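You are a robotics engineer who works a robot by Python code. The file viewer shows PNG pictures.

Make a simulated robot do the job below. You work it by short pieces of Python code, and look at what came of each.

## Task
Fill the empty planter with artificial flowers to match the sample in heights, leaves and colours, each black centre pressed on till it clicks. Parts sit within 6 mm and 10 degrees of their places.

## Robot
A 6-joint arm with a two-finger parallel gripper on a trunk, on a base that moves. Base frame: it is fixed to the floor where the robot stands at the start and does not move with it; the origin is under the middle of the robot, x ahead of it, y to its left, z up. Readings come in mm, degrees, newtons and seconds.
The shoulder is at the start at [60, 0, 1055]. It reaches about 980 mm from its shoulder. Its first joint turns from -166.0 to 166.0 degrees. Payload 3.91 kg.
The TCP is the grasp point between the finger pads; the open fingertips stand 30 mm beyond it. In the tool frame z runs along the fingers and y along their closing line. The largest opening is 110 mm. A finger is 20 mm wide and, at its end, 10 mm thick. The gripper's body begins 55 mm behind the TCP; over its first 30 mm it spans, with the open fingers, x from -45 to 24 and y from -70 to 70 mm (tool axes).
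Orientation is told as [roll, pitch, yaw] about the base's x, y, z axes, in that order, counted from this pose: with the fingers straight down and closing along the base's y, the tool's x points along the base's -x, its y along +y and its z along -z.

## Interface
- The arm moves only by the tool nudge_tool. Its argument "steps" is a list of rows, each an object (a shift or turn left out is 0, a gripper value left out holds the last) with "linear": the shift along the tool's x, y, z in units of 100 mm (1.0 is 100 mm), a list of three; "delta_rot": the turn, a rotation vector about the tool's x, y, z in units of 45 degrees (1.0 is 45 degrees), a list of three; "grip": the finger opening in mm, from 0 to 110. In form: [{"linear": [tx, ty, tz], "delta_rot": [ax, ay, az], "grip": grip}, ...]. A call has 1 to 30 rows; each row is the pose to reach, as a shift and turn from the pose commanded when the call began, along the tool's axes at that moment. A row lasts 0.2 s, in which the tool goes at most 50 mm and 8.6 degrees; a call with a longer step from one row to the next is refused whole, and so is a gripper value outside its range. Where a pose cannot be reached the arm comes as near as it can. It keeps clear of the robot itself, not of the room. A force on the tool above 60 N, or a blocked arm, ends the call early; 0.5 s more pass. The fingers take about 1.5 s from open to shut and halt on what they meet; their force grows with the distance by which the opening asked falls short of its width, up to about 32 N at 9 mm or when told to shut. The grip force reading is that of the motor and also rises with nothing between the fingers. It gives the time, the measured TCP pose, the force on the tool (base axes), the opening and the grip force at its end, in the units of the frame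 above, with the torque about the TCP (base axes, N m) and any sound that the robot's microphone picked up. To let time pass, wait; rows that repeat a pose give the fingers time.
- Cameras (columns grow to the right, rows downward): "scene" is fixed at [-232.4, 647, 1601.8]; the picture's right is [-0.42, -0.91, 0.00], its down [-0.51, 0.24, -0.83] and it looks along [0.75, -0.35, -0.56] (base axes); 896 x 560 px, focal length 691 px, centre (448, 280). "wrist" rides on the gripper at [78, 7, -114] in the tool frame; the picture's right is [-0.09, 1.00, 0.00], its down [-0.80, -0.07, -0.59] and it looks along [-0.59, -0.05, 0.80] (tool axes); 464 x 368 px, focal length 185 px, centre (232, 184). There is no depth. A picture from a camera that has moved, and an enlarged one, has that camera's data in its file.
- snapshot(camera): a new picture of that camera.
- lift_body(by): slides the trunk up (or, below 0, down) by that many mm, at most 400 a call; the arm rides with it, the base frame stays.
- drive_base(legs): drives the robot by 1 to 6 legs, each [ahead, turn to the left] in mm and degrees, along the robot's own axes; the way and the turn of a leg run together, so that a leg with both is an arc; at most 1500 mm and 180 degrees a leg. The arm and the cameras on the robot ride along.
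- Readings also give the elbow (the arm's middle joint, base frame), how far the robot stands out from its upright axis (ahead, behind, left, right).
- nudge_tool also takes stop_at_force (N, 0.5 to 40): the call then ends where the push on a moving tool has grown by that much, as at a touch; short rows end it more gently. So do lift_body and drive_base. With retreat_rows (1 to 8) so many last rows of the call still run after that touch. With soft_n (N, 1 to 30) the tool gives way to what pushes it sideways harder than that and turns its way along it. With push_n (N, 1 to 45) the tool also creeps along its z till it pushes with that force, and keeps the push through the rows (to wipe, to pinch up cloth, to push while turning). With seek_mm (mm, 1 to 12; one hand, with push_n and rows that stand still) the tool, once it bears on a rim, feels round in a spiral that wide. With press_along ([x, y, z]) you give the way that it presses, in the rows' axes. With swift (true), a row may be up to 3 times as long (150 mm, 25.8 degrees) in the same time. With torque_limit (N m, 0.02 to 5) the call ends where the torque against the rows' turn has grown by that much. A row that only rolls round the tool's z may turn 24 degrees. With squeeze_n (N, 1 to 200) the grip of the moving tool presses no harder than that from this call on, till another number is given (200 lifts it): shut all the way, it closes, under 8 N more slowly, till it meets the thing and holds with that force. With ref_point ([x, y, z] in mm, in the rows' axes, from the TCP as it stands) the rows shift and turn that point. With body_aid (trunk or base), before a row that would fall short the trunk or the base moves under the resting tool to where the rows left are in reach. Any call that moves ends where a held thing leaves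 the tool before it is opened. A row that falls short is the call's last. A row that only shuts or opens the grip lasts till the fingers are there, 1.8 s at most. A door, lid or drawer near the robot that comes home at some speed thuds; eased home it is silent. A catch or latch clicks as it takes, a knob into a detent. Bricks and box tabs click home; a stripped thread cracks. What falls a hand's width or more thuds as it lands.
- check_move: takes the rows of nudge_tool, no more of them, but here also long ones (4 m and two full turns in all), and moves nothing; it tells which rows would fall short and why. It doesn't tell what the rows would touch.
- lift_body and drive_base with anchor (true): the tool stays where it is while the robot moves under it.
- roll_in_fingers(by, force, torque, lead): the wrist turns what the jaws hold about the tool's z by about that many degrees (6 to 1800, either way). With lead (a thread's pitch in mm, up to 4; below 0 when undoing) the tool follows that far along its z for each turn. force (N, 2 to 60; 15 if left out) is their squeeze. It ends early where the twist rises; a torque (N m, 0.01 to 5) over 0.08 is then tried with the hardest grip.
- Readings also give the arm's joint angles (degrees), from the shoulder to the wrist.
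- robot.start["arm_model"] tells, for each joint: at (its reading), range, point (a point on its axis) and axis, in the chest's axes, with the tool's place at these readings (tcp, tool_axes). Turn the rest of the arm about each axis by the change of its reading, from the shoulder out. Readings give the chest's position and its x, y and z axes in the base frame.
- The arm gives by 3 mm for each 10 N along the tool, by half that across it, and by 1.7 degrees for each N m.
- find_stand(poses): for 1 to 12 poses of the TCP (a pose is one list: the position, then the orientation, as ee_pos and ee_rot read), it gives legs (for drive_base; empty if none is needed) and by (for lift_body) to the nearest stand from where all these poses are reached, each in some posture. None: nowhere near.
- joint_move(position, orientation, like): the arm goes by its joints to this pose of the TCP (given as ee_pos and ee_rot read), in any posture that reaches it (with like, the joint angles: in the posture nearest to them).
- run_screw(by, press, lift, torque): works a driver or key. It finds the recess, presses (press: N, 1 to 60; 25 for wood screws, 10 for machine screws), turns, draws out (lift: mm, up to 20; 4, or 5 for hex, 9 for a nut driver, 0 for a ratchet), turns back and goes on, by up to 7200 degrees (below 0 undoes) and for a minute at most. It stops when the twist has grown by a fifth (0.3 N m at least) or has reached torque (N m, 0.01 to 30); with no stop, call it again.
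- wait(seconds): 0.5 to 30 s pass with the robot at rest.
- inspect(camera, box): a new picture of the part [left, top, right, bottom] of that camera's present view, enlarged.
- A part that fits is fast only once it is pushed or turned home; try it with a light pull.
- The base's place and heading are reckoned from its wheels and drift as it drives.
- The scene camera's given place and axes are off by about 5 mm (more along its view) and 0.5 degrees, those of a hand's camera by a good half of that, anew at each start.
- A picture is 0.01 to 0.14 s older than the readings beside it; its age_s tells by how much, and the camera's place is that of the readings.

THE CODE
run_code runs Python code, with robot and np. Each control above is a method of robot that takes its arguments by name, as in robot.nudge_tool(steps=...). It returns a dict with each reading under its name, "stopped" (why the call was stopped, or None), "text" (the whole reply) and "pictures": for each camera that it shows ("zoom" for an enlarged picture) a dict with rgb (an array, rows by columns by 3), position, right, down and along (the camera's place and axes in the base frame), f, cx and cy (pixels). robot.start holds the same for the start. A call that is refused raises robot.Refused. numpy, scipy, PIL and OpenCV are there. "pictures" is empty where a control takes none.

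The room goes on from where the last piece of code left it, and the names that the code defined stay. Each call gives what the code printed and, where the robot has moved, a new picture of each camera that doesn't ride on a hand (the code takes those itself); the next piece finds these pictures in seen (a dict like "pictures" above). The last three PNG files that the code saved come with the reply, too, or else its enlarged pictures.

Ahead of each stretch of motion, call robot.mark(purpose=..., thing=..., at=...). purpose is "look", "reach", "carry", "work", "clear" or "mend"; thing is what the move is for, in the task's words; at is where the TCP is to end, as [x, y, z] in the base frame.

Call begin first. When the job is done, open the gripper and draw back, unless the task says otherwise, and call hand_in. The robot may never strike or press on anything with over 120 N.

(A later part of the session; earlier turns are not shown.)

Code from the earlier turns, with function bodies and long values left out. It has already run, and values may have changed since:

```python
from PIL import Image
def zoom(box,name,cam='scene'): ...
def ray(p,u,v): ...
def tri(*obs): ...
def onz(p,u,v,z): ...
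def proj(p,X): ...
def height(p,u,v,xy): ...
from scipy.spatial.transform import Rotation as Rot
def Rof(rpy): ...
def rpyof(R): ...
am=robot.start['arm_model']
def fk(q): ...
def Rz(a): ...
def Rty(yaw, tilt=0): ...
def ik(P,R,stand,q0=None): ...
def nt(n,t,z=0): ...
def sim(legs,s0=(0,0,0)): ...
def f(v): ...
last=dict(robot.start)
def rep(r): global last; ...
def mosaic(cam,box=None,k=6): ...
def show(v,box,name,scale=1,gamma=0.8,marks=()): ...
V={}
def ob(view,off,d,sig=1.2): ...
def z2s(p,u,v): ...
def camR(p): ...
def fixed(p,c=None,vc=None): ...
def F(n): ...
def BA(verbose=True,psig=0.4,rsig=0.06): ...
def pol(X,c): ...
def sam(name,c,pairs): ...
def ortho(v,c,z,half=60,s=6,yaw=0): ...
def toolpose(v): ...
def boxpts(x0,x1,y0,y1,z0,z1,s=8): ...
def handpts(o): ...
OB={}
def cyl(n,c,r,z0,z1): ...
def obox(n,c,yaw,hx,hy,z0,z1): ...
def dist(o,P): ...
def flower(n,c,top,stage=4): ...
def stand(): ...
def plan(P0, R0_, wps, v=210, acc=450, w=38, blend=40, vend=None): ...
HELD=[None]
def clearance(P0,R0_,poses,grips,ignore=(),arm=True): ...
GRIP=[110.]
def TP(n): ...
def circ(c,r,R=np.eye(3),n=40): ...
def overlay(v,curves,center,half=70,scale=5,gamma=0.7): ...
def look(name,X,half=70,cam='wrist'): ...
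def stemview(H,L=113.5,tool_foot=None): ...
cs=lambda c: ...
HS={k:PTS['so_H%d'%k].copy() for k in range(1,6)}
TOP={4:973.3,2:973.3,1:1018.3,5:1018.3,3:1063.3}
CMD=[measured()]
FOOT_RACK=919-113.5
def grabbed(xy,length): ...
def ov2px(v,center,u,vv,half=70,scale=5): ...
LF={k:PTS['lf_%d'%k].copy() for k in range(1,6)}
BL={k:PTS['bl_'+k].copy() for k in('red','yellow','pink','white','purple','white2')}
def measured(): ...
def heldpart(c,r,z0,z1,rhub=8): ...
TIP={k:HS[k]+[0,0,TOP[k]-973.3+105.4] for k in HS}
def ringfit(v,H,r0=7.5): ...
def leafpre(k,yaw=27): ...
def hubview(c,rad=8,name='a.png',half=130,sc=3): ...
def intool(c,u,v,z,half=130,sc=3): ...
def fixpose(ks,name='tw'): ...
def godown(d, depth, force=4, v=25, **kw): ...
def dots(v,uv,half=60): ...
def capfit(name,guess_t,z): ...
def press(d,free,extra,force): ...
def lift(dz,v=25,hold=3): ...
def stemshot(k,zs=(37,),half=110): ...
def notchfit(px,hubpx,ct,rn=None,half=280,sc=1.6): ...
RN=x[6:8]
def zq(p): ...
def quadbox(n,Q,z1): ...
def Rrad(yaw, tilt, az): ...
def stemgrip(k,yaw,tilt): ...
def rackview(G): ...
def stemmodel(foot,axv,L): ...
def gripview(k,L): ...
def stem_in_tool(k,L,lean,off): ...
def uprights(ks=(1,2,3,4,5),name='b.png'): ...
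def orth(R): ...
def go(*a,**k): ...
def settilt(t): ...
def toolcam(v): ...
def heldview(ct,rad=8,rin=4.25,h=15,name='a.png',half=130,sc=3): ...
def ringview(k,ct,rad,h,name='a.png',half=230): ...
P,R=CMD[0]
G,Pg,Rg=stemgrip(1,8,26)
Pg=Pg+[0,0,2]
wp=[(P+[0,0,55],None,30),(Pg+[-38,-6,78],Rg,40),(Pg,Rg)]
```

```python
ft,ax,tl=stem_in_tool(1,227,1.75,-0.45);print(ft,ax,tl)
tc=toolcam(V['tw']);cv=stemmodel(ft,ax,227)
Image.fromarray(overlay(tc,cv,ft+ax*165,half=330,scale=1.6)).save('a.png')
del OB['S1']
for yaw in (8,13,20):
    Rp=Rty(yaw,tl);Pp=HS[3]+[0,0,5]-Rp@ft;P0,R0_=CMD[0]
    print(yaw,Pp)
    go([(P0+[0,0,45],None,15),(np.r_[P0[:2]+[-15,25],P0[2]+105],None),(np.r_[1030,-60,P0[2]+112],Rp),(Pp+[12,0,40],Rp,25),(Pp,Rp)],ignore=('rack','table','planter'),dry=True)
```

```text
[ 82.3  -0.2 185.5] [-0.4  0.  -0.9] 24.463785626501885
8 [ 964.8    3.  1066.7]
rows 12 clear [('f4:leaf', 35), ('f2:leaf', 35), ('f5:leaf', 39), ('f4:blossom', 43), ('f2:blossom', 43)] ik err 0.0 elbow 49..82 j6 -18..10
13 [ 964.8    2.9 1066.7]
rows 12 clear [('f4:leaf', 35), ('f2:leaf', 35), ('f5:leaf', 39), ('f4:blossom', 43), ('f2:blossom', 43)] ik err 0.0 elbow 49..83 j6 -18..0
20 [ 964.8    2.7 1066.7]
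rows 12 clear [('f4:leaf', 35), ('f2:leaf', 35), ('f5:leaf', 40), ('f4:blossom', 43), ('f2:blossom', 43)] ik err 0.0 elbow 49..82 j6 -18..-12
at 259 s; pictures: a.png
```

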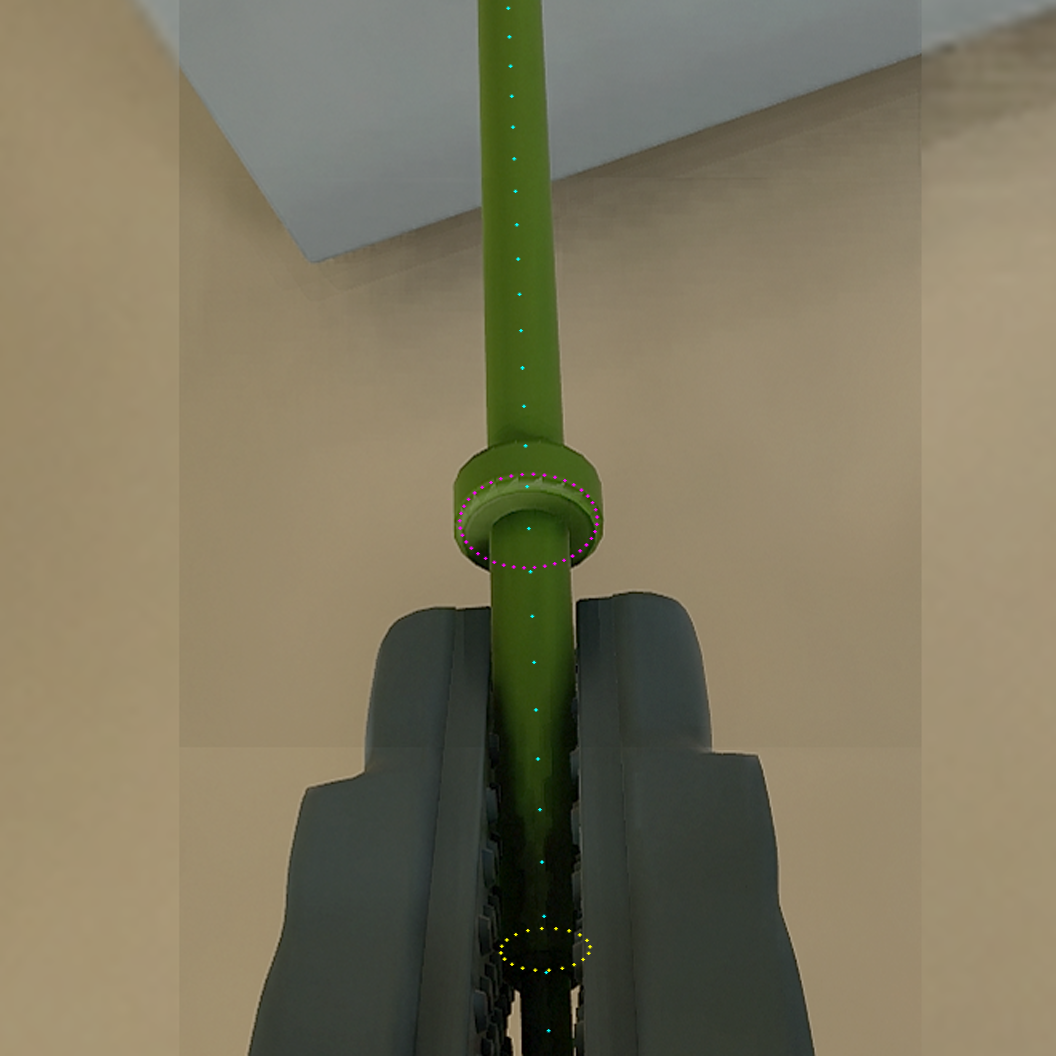

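```python
Rp=Rty(10,tl);Pp=HS[3]+[0,0,5]-Rp@ft;P0,R0_=CMD[0]
robot.mark(purpose='carry',thing='tall stem',at=(Pp-[0,0,37]).round(0).tolist())
r=go([(P0+[-1,0,55],None,15),(np.r_[P0[:2]+[-15,25],P0[2]+105],None),(np.r_[1030,-60,P0[2]+110],Rp),(Pp+[8,0,35],Rp,20),(Pp,Rp)],ignore=('rack','table','planter'),v=170,hold=1)
foot=stemview(HS[3],tool_foot=ft)
```

```text
rows 15 clear [('f4:leaf', 35), ('f2:leaf', 35), ('f5:leaf', 40), ('f4:blossom', 43), ('f2:blossom', 43)] ik err 0.0 elbow 50..83 j6 -18..6
t 262.5 pos [964.7, 2.6, 1067.2] rot [-0.1, -24.2, 9.9] F [0.3, 0.4, -0.5] M [-0.01, 0.05, 0.0] open 6.3 gf 32.3 | stopped: None
 cam-based [ 964.8     2.83 1066.98] err [ 0.02 -0.15  0.26] rot err [-0.14  0.27 -0.1 ] M-cmd [ 0.01 -0.1   0.17]
foot [965.8   2.7 863.4] foot-hole [-0.9 -0.5  4.7]
at 262 s; pictures: scene, a.png
```

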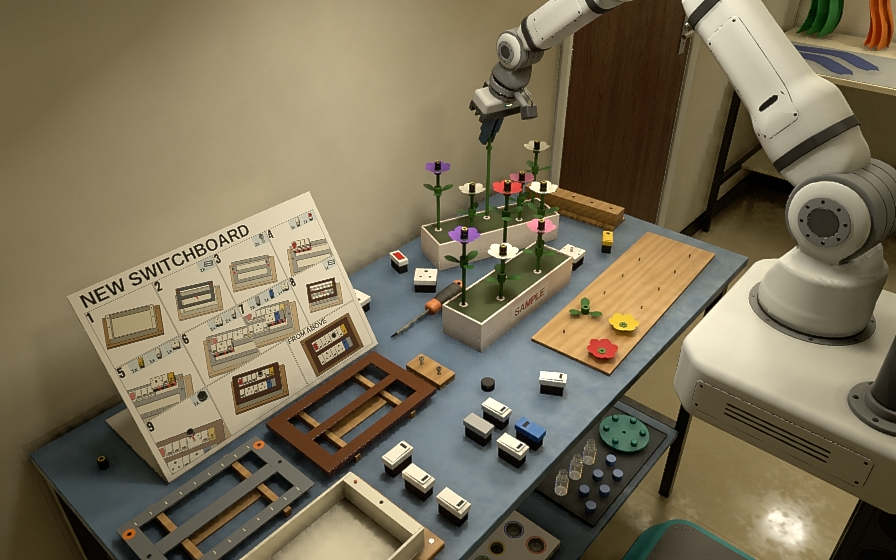

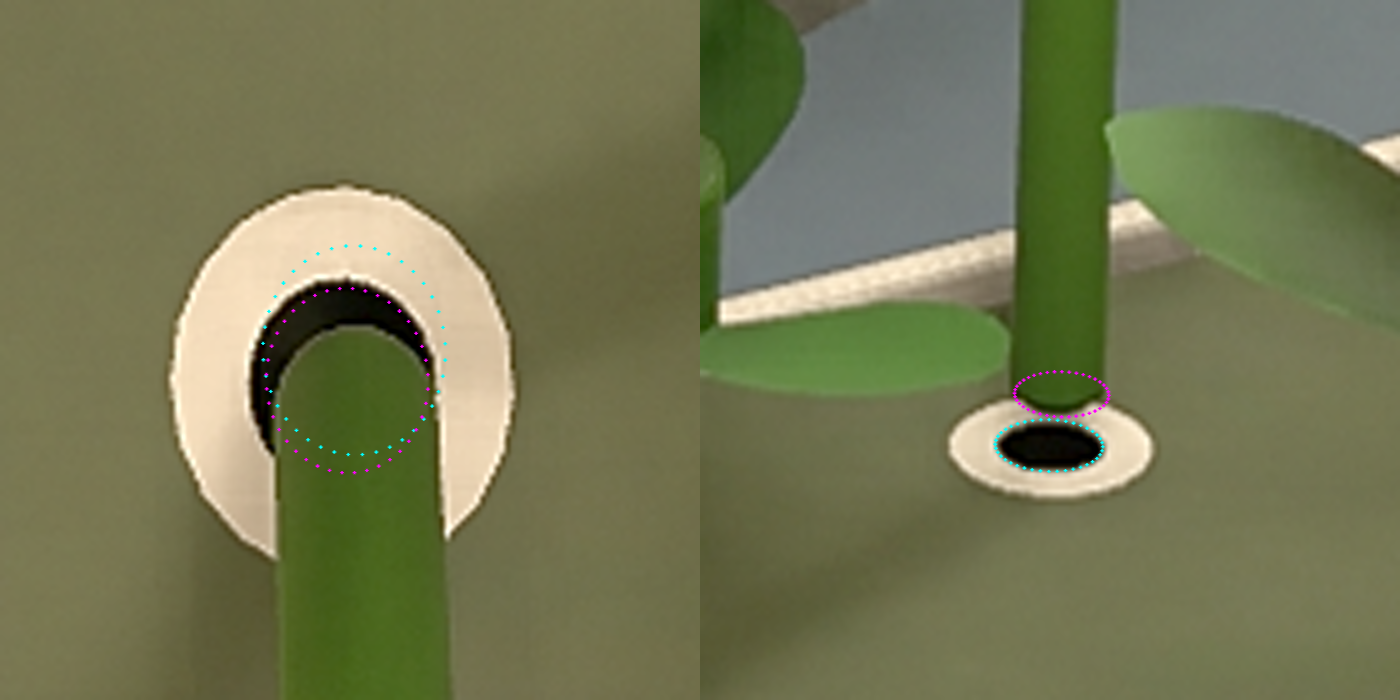

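```python
r=godown(np.array([0.8,-0.2,0]),38.5,force=5)
P,R=measured();print('foot',P+R@ft-HS[3])
s=look('ts',[HS[3],TIP[3]],cam='scene')
Image.fromarray(overlay(s,[[HS[3]+[0,0,z] for z in range(0,196,5)],circ(HS[3]+[0,0,132.3],6.2),circ(HS[3],4)],HS[3]+[0,0,90],half=290,scale=1.7)).save('a.png')
```

```text
t 264.6 pos [965.3, 3.3, 1030.3] rot [-0.1, -24.2, 9.9] F [0.5, 0.7, 2.0] M [0.06, -0.01, -0.02] open 6.3 gf 31.9 | stopped: None
 cam-based [ 965.71    3.24 1030.53] err [0.12 0.51 2.22] rot err [-0.07  0.13 -0.06] M-cmd [0.12 0.51 2.22]
foot [  0.1  -0.2 -31.2]
at 265 s; pictures: scene, a.png
```

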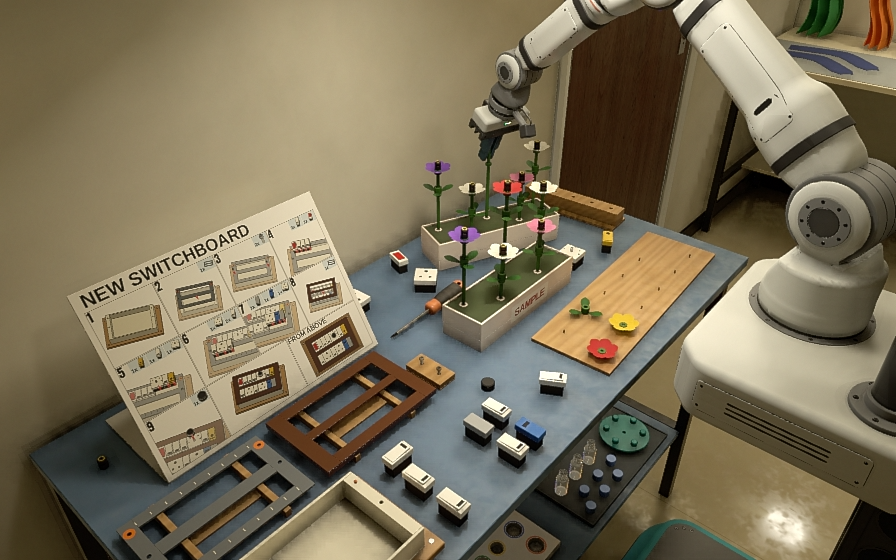

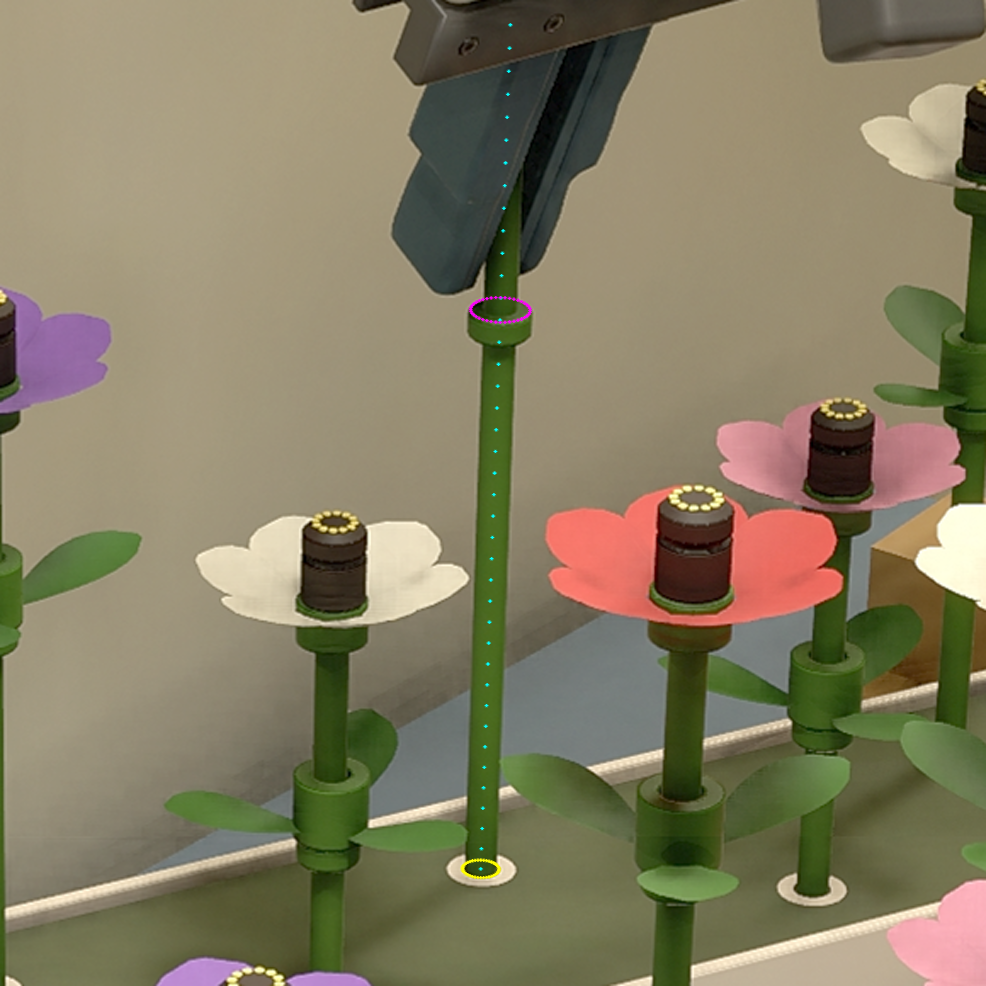

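```python
HELD[0]=None;flower('f3',HS[3],TOP[3],1)
Pg,Rg=leafpre(2);P0,R0_=CMD[0];print(Pg,{k:OB[k] for k in ['s_red:cap','s_red:blossom','L2','Bred','Byellow']})
wp=[(P0+[-12,-2,55],None,25),(np.r_[890,-12,1120],Rty(16,15)),(np.r_[735,-35,1112],Rg,70),(Pg+[0,0,110],Rg,50),(Pg+[0,0,9],Rg)]
go(wp,pregrip=19.5,ignore=('L2','table','board','peg'),dry=True)
```

```text
[630.2 -47.3 844.7] {'s_red:cap': ('c', array([741.,  83.]), 7, 1042, 1062), 's_red:blossom': ('c', array([741.,  83.]), 29, 1035, 1053), 'L2': ('c', array([636. , -44.3]), 37, 803, np.float64(818.375631404326)), 'Bred': ('c', array([517.3,  -0.9]), 29, 803, np.float64(821.572089291968)), 'Byellow': ('c', array([564.8, -81.6]), 29, 803, np.float64(821.4294250767656))}
rows 17 clear [('f3:stem', 4), ('f3:tip', 7), ('s_pink:leaf', 33), ('Byellow', 35), ('s_pink:blossom', 39)] ik err 0.0 elbow 83..133 j6 -11..6
at 265 s; pictures: none, as the robot has not moved
```

```python
robot.mark(purpose='clear',thing='tall stem',at=(P0+[-12,-2,55]).round(0).tolist())
r=go([],endgrip=19.5)
robot.mark(purpose='reach',thing='leaves',at=Pg.round(0).tolist())
r=go(wp,ignore=('L2','table','board','peg'),minclear=2,hold=1)
w=hubview(LF[2])
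uprights((3,))
```

```text
t 265.1 pos [967.0, 2.6, 1028.5] rot [0.0, -24.2, 9.9] F [-0.3, 0.7, 0.0] M [0.01, -0.03, 0.0] open 19.9 gf 0.1 | stopped: None
 cam-based [ 966.33    2.66 1028.98] err [ 0.74 -0.07  0.67] rot err [-0.01  0.19 -0.1 ] M-cmd [ 0.74 -0.07  0.67]
  ['mean force: [0.03, 0.1, 1.38]']
rows 18 clear [('f3:stem', 4), ('f3:tip', 7), ('s_pink:leaf', 33), ('Byellow', 35), ('s_pink:blossom', 39)] ik err 0.0 elbow 83..133 j6 -11..6
t 269.0 pos [631.1, -47.3, 852.9] rot [0.0, -0.2, 27.1] F [0.9, -0.6, -0.3] M [-0.02, 0.01, -0.03] open 19.9 gf 0.1 | stopped: None
 cam-based [630.62 -46.84 852.85] err [ 0.43  0.41 -0.83] rot err [ 0.08 -0.19  0.04] M-cmd [ 0.28  0.27 -0.54]
predicted in tool [-6.  -0.7 34. ]
at 269 s; pictures: scene, a.png, b.png
```

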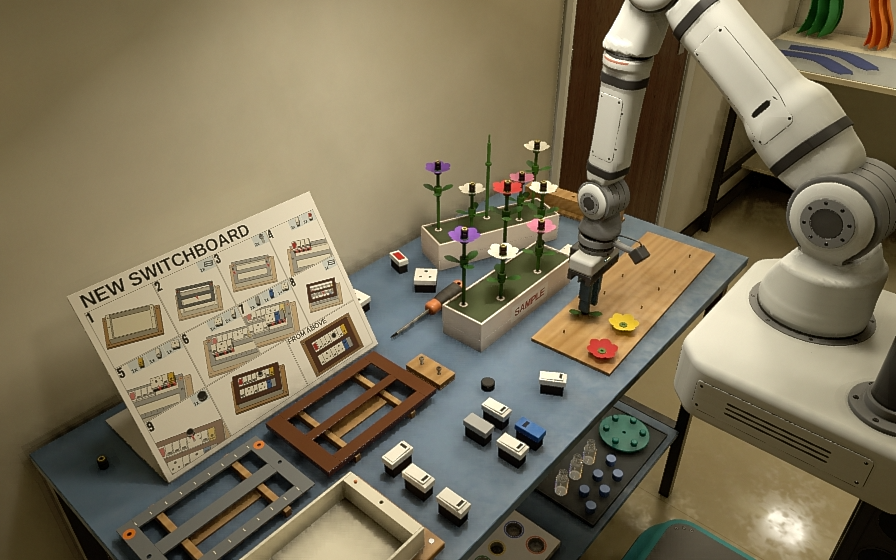

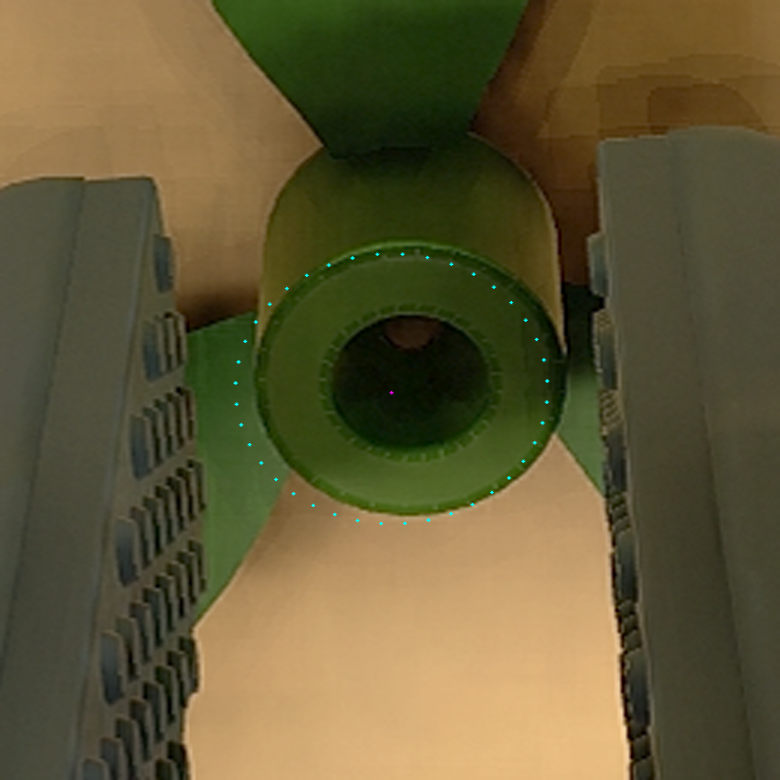

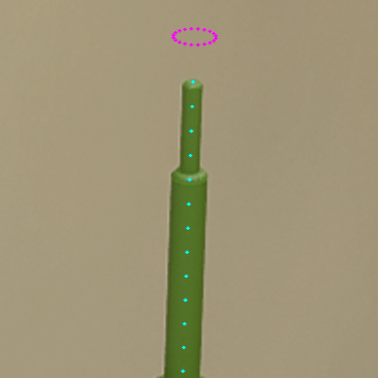

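```python
P,R=measured();zz=P[2]-LF[2][2]
h=intool(LF[2],411,384,zz);print(h,zz)
d=R@(h-np.array([-6.5,-0.15,26.5]));print(d)
P0,R0_=CMD[0]
r=go([(P0+[d[0],d[1],-2.5],None,1),(P0+d,None)],check=False,v=40,alpha=0,hold=1,endgrip=0,squeeze_n=20)
heldview(np.array([-6.5,-0.15,26.5]))
```

```text
[-5.8  0.3 34.5] 34.471435230638235
[-0.8  0.1 -8. ]
t 270.5 pos [630.2, -48.2, 845.9] rot [0.0, -0.3, 26.9] F [-0.6, -0.8, 3.6] M [0.07, -0.02, 0.03] open 14.5 gf 19.3 | stopped: None
 cam-based [629.38 -47.29 846.64] err [-0.16 -0.31  1.23] rot err [ 0.07 -0.12 -0.14] M-cmd [-0.16 -0.31  1.23]
  ['mean force: [-0.17, -0.18, 2.82]']
at 271 s; pictures: scene, a.png
```

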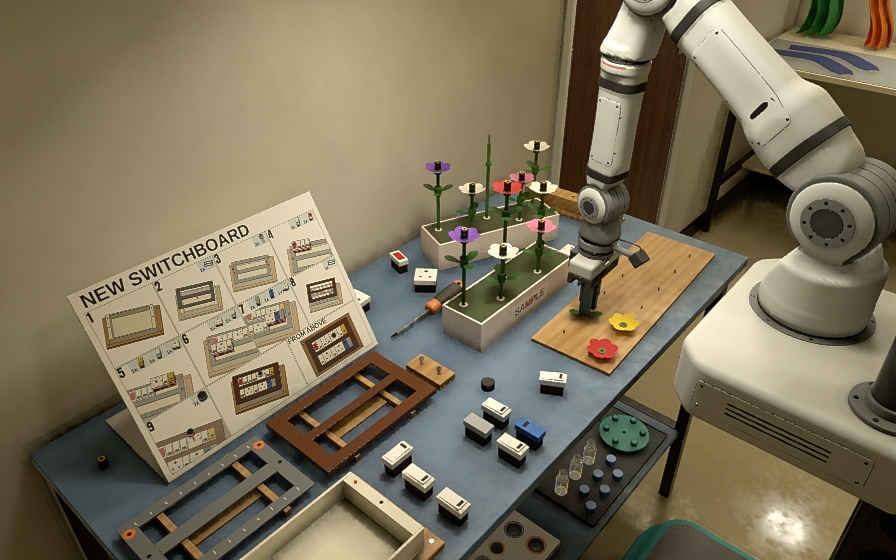

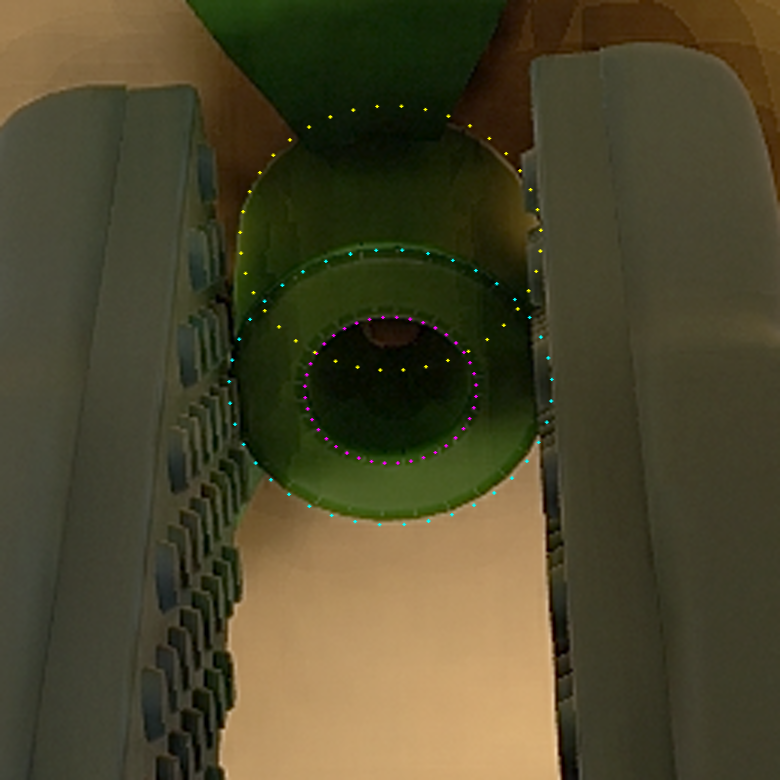

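```python
ct=np.array([-6.35,-0.15,26.8]);HELD[0]=heldpart(ct,37,0,15);del OB['L2']
Rp=Rty(72.3);Pp=TIP[3]+[0,0,6]-Rp@(ct+[0,0,15]);P0,R0_=CMD[0];print(Pp)
wp=[(P0+[0,0,70],None,25),(np.r_[665,-45,1095],Rty(42),70),(np.r_[870,-10,Pp[2]+22],Rp,50),(Pp+[0,0,14],Rp,12),(Pp,Rp)]
robot.mark(purpose='carry',thing='leaves',at=(Pp-[0,0,69]).round(0).tolist())
r=go(wp,ignore=('table','board','peg'),minclear=4,hold=1)
bot=ringview(3,ct,8,15)
```

```text
[ 964.6   -2.9 1102. ]
rows 18 clear [('f3:tip', 6), ('Byellow', 14), ('f3:stem', 21), ('s_pink:leaf', 30), ('s_pink:blossom', 31)] ik err 0.0 elbow 54..133 j6 -60..-10
t 274.5 pos [963.3, -3.1, 1103.1] rot [-0.1, 0.1, 72.4] F [0.4, -0.3, -0.5] M [0.01, -0.01, 0.01] open 14.5 gf 18.7 | stopped: None
 cam-based [ 964.26   -2.89 1102.94] err [-0.34  0.    0.97] rot err [-0.1  -0.17  0.02] M-cmd [-0.22  0.    0.63]
bottom - tip [-0.2 -0.1  7. ]
at 274 s; pictures: scene, a.png
```

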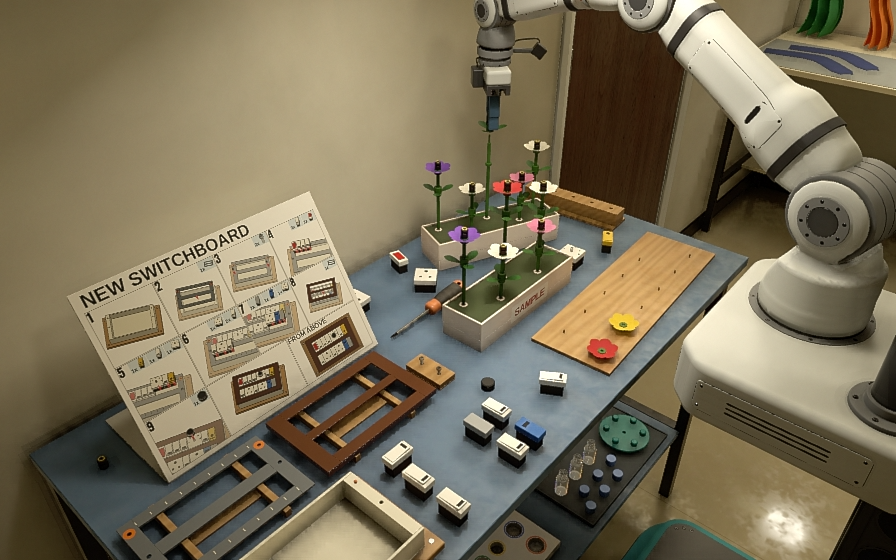

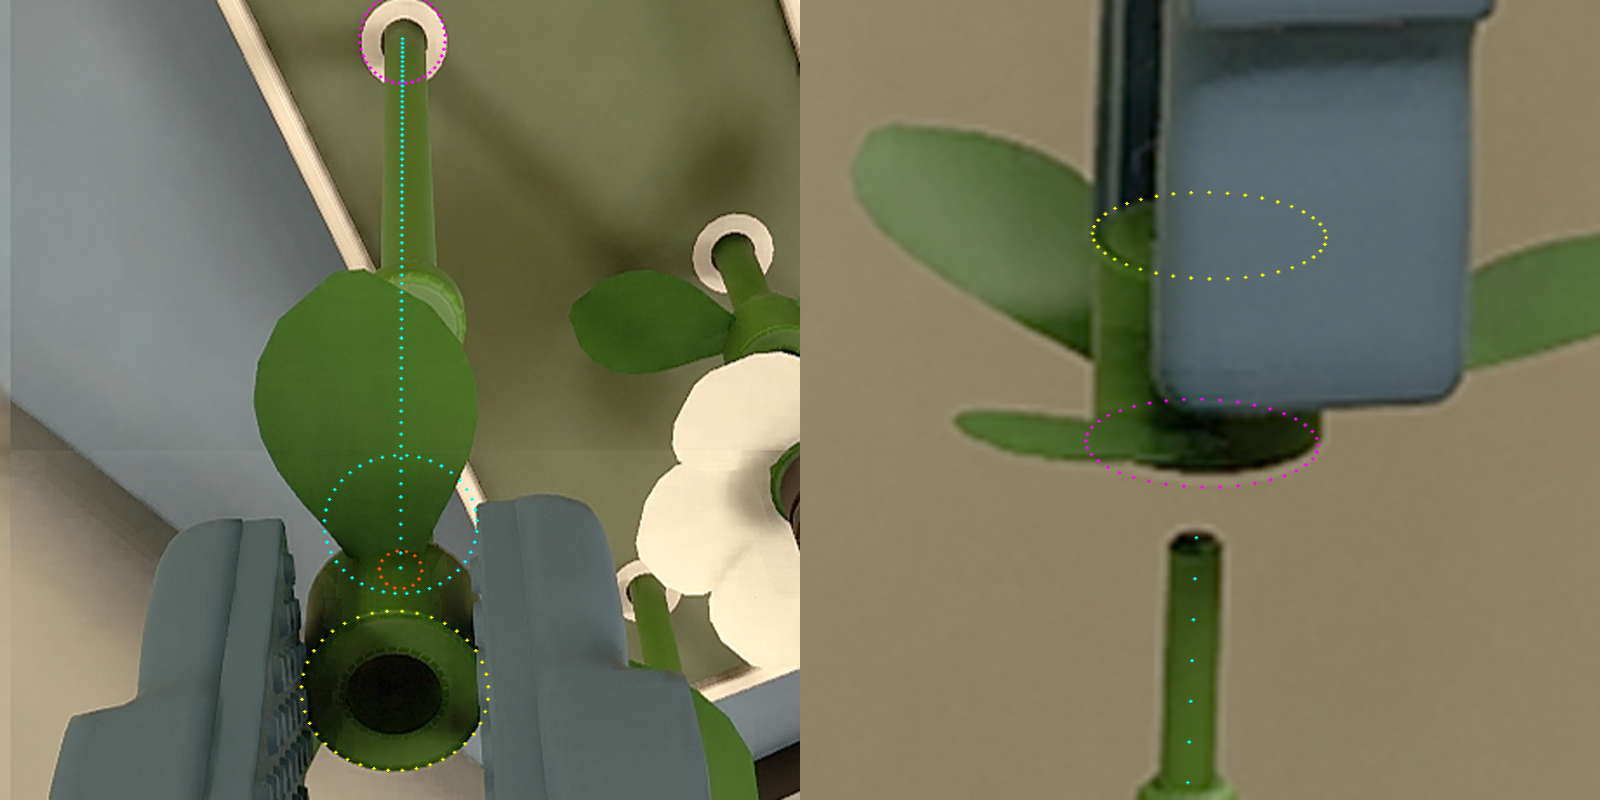

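```python
r=godown(np.array([-0.2,0.55,0]),70.8,force=4)
P,R=measured();print('hub top - soil',P+R@ct-HS[3])
s=look('ts',[HS[3],TIP[3]],cam='scene')
Image.fromarray(overlay(s,[[HS[3]+[0,0,z] for z in range(0,196,5)],circ(HS[3]+[0,0,132.3],8),circ(HS[3]+[0,0,147],8)],HS[3]+[0,0,120],half=160,scale=3)).save('a.png')
```

```text
t 277.9 pos [964.8, -3.3, 1033.7] rot [-0.1, 0.0, 72.4] F [0.7, 0.0, 3.8] M [0.0, 0.04, -0.02] open 14.5 gf 18.8 | stopped: None
 cam-based [ 964.71   -2.43 1033.79] err [ 0.43 -0.09  2.28] rot err [-0.02 -0.15 -0.04] M-cmd [ 0.43 -0.09  2.28]
hub top - soil [  0.2   0.4 148.2]
at 278 s; pictures: scene, a.png
```

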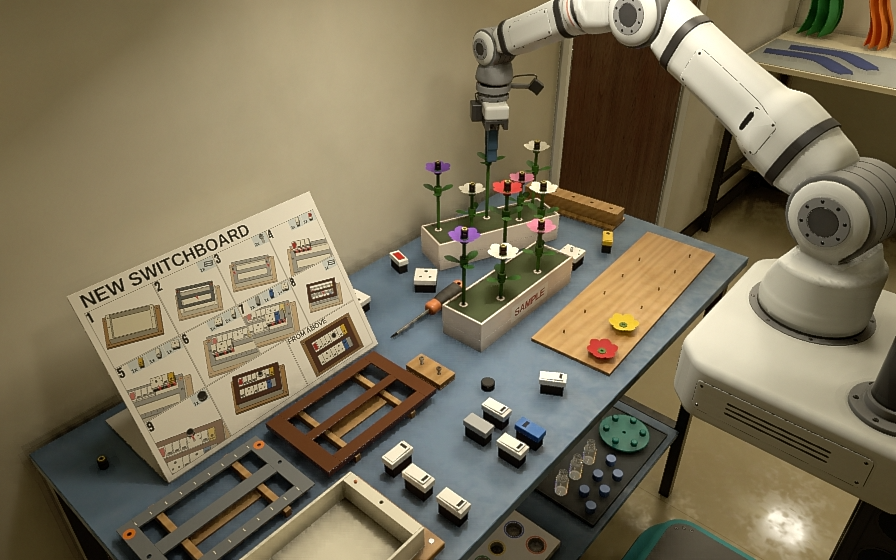

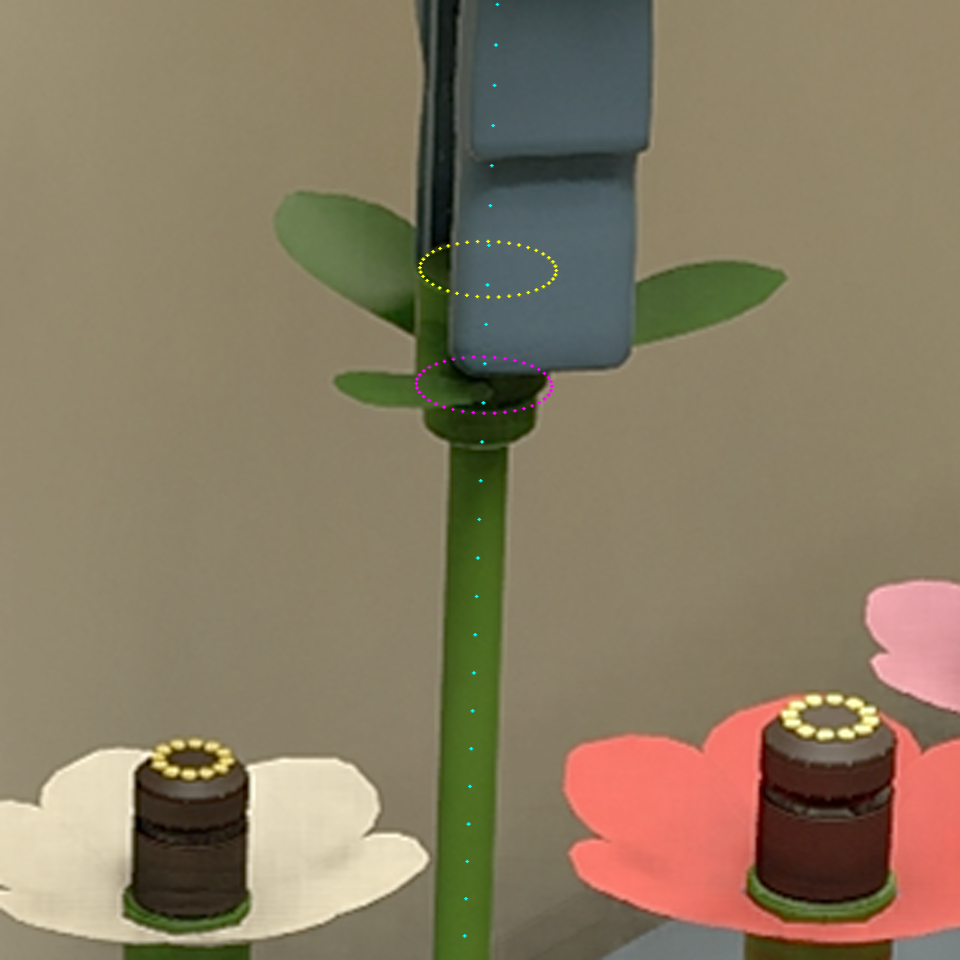

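```python
c=BL['red'];s=look('ts',[c,BL['yellow']],cam='scene',half=150)
print(RN)
def notches(c,yaw,r=RN[0],h=RN[1]): return [c+Rty(yaw)@np.array([r*np.cos(np.radians(30+60*i)),r*np.sin(np.radians(30+60*i)),-h]) for i in range(6)]
a=overlay(s,[circ(c,7.5),notches(c,-1.5)],c,half=120,scale=4);b=overlay(s,[circ(BL['yellow'],7.5),notches(BL['yellow'],-1.5)],BL['yellow'],half=120,scale=4)
Image.fromarray(np.hstack([a,b])).save('a.png')
for yaw in(-1.5,58.5):
    Rg=Rty(yaw);Pg=c-Rg@[-0.2,-0.15,26.9];q,e,_=ik(Pg,Rg,stand());print(yaw,q.round(0),e)
print(am['range'])
```

```text
[22.2  4.5]
-1.5 [ -8.  49.   0. 142.  -0. -12.  34.] 4.30149442108935e-13
58.5 [ -8.  49.   0. 142.  -0. -12. -26.] 5.559835346655035e-13
[[-164.0, 164.0], [-84.0, 118.0], [0.0, 0.0], [2.0, 147.0], [-164.0, 164.0], [-115.0, 115.0], [-172.0, 172.0]]
at 278 s; pictures: a.png
```

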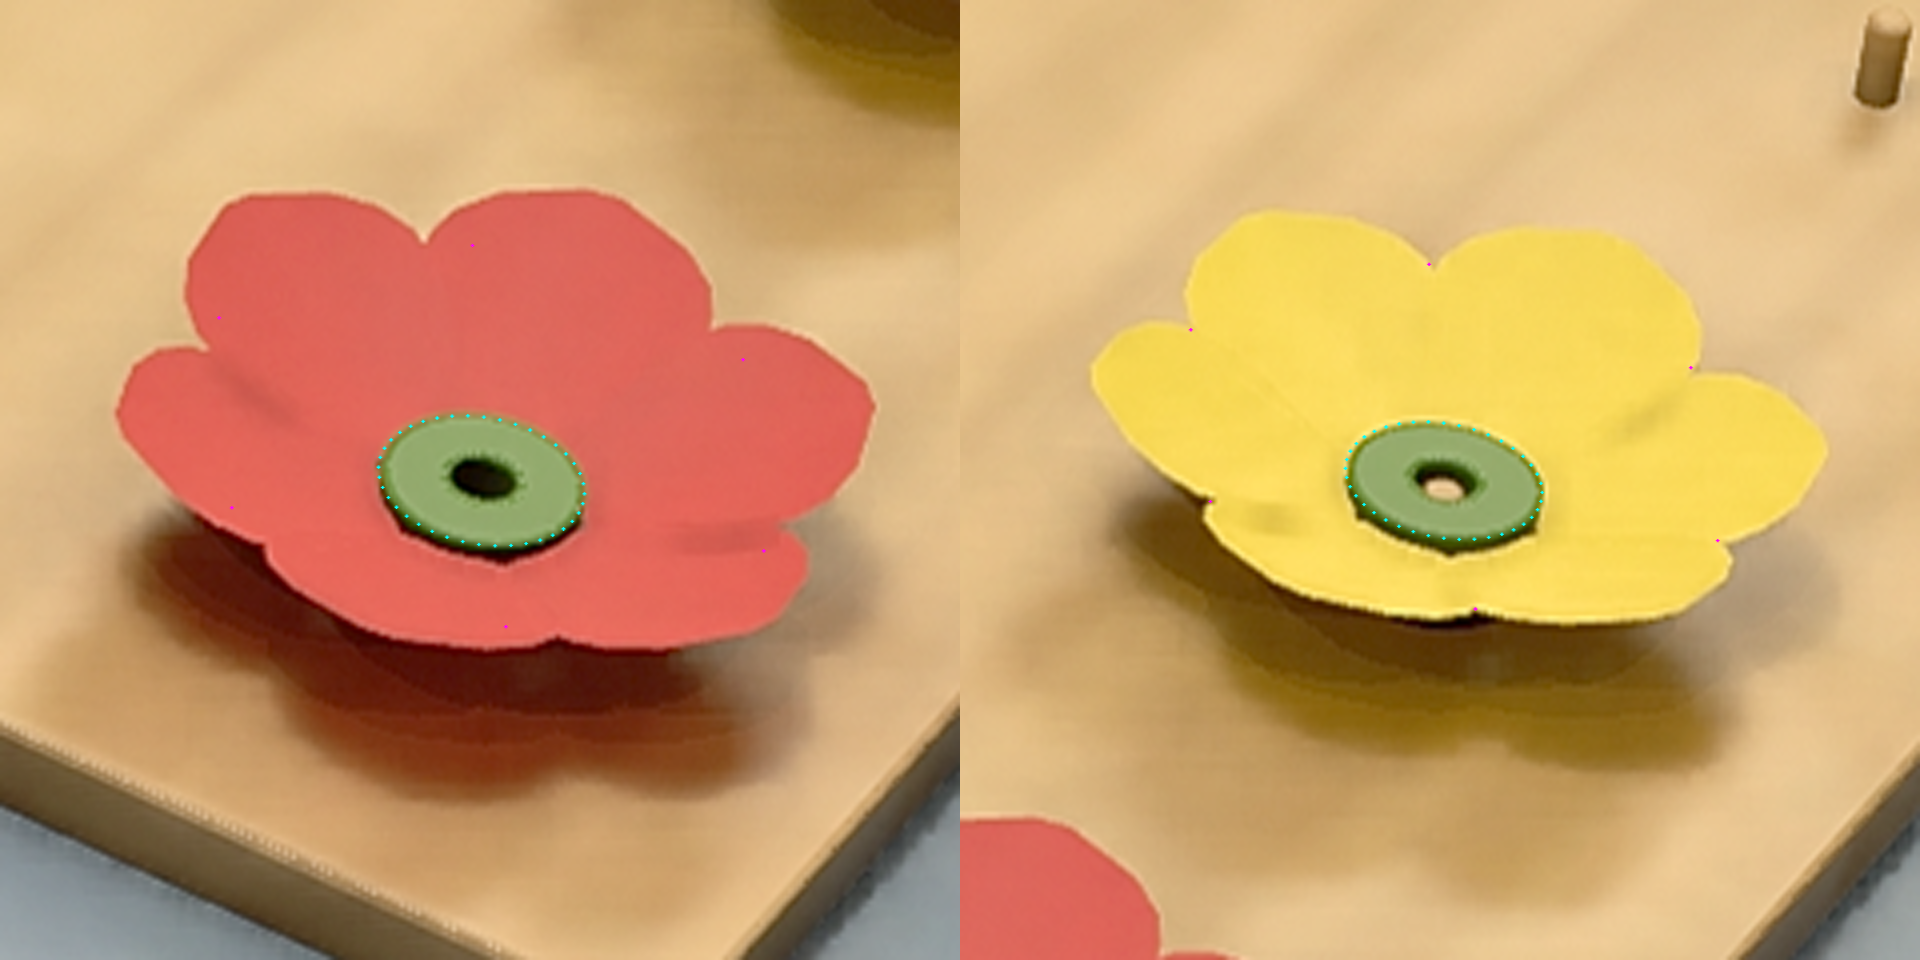

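```python
X=np.array([onz(s,*ov2px(s,c,u,v,120,4),c[2]+4.5) for u,v in [(423,243),(208,350),(266,545),(558,636),(783,525),(712,330)]])
m=X.mean(0);an=np.degrees(np.arctan2(X[:,1]-m[1],X[:,0]-m[0]));print(m,np.linalg.norm(X-m,axis=1),an,(an-30+30)%60-30)
yr=np.mean((an-30+30)%60-30);print(yr)
HELD[0]=None;flower('f3',HS[3],TOP[3],2)
P0,R0_=CMD[0]
for yaw in(yr,yr+60):
    Rg=Rty(yaw);Pg=c-Rg@[-0.2,-0.15,26.9]
    wp=[(P0+[0,0,80],None,18),(np.r_[880,-10,1122],Rty((yaw+72.3*2)/3)),(np.r_[640,-15,1105],Rg,80),(np.r_[530,-3,930],Rg,50),(Pg+[0,0,45],Rg,20),(Pg+[0,0,17],Rg)]
    go(wp,pregrip=19.5,grip=64,gfrom=6,ignore=('Bred','table','board','peg','f3:leaf'),dry=True)
```

```text
[517.   -0.8 818.1] [22.7 21.7 22.5 22.7 22.  22.5] [ -21.8   38.2   99.2  157.5 -141.6  -80.6] [8.2 8.2 9.2 7.5 8.4 9.4]
8.488595172139723
rows 21 clear [('f3:stem', 3), ('f3:tip', 6), ('Byellow', 23), ('s_red:blossom', 39), ('f2:blossom', 48)] ik err 0.0 elbow 55..145 j6 -60..25
rows 21 clear [('f3:stem', 3), ('f3:tip', 6), ('Byellow', 29), ('f2:blossom', 47), ('f4:blossom', 47)] ik err 0.0 elbow 55..145 j6 -60..-36
at 278 s; pictures: none, as the robot has not moved
```

```python
def chk(wps):
    P0,Rm=CMD[0];poses=plan(P0,Rm,wps,v=210,acc=450,blend=40)
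    rows=[dict(linear=(Rm.T@(P-P0)/100).tolist(),delta_rot=(np.degrees(Rot.from_matrix(Rm.T@R).as_rotvec())/45).tolist()) for P,R in poses]
    t=robot.check_move(steps=rows)['text'];print(t);return t
t=chk(wp)
robot.mark(purpose='clear',thing='leaves',at=(P0+[0,0,80]).round(0).tolist())
r=go([],endgrip=19.5)
robot.mark(purpose='reach',thing='red blossom',at=Pg.round(0).tolist())
if 'short' not in t or 'no row' in t.lower() or 'none' in t.lower():
    r=go(wp,grip=64,gfrom=6,ignore=('Bred','table','board','peg','f3:leaf'),minclear=2,hold=1)
    w=look('tw',[c],half=280);P,R=toolpose(V['tw']);ctp=R.T@(c-P);print(ctp)
    Image.fromarray(overlay(toolcam(V['tw']),[circ(ctp,7.5),[R.T@(x-P) for x in notches(c,yaw)]],ctp,half=280,scale=1.6)).save('a.png')
    uprights((3,))
```

```text
every row is in reach
t 278.7 pos [964.1, -3.2, 1032.0] rot [0.0, -0.2, 72.3] F [1.2, -0.4, 2.0] M [0.03, -0.01, -0.01] open 19.4 gf 0.1 | stopped: None
 cam-based [ 964.04   -3.33 1032.54] err [-0.24 -0.99  1.02] rot err [ 0.12 -0.11  0.02] M-cmd [-0.24 -0.99  1.02]
  ['mean force: [-0.31, -0.13, 2.77]']
rows 22 clear [('f3:stem', 3), ('f3:tip', 6), ('Byellow', 29), ('f2:blossom', 47), ('f4:blossom', 47)] ik err 0.0 elbow 55..145 j6 -60..-36
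t 283.3 pos [518.4, -1.1, 857.9] rot [-0.2, -0.2, 68.5] F [0.8, -0.2, 0.6] M [0.03, 0.01, -0.03] open 64.5 gf 0.1 | stopped: None
 cam-based [518.3   -0.86 857.78] err [1.17 0.17 0.31] rot err [ 0.1  -0.26 -0.02] M-cmd [0.76 0.11 0.2 ]
[ 0.7  0.9 43.7]
at 283 s; pictures: scene, a.png, b.png
```

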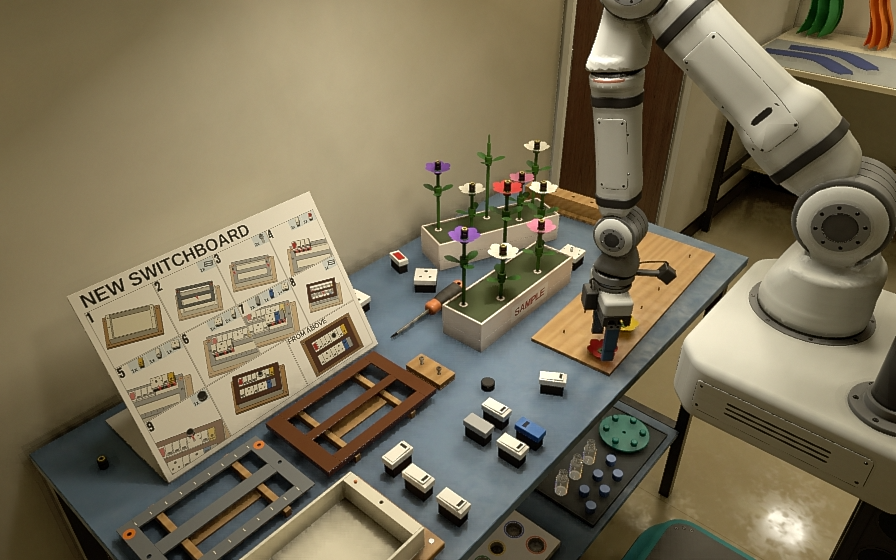

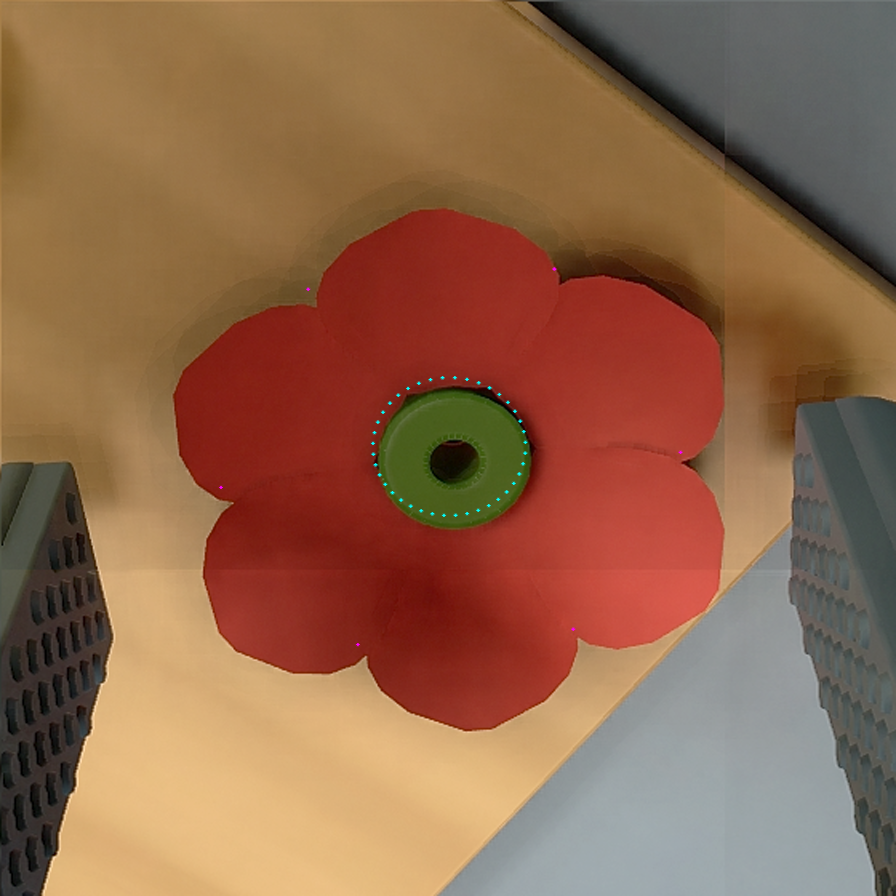

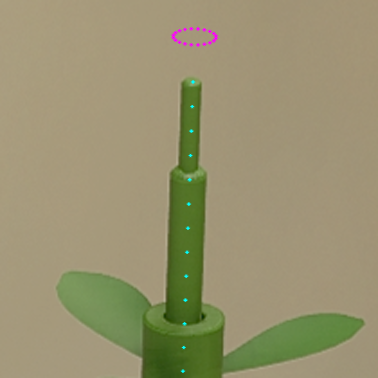

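```python
x=notchfit([(317,307),(559,284),(686,462),(577,637),(366,657),(233,502)],(454,462),ctp,RN)
P,R=measured();zz=P[2]-c[2];print(zz, onz(toolcam(V['tw']),*ov2px(toolcam(V['tw']),ctp,454,462,280,1.6),zz))
```

```text
[-1.63, 1.29, 45.34, 1.04, -0.14, -0.21] rms 0.67
44.21041640251099 [-1.1  1.2 44.2]
at 283 s; pictures: none, as the robot has not moved
```

```python
d=R@(np.array([-1.2,1.25,44.3])-[-0.2,-0.15,26.9]);print(d)
P0,R0_=CMD[0]
r=go([(P0+[d[0],d[1],-6],None,3),(P0+d,None)],check=False,v=50,alpha=0,hold=1,endgrip=0,squeeze_n=10)
ct=np.array([-0.2,-0.15,26.9])
def blview(ct):
    P,R=measured();w=look('tw',[P+R@ct],half=280)
    Image.fromarray(overlay(toolcam(V['tw']),[circ(ct,7.5),[ct+[RN[0]*np.cos(np.radians(30+60*i)),RN[0]*np.sin(np.radians(30+60*i)),-RN[1]] for i in range(6)]],ct,half=280,scale=1.6)).save('a.png')
blview(ct)
```

```text
[ -0.9   1.5 -17.4]
t 286.0 pos [516.8, 2.1, 839.1] rot [-0.2, -0.2, 68.3] F [0.2, -0.4, -0.1] M [-0.02, 0.01, 0.02] open 49.2 gf 8.0 | stopped: None
 cam-based [516.27   1.38 839.5 ] err [-0.41  0.87 -0.68] rot err [ 0.05 -0.14 -0.19] M-cmd [-0.41  0.87 -0.68]
  ['mean force: [0.09, 0.02, -0.16]']
at 286 s; pictures: scene, a.png
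```

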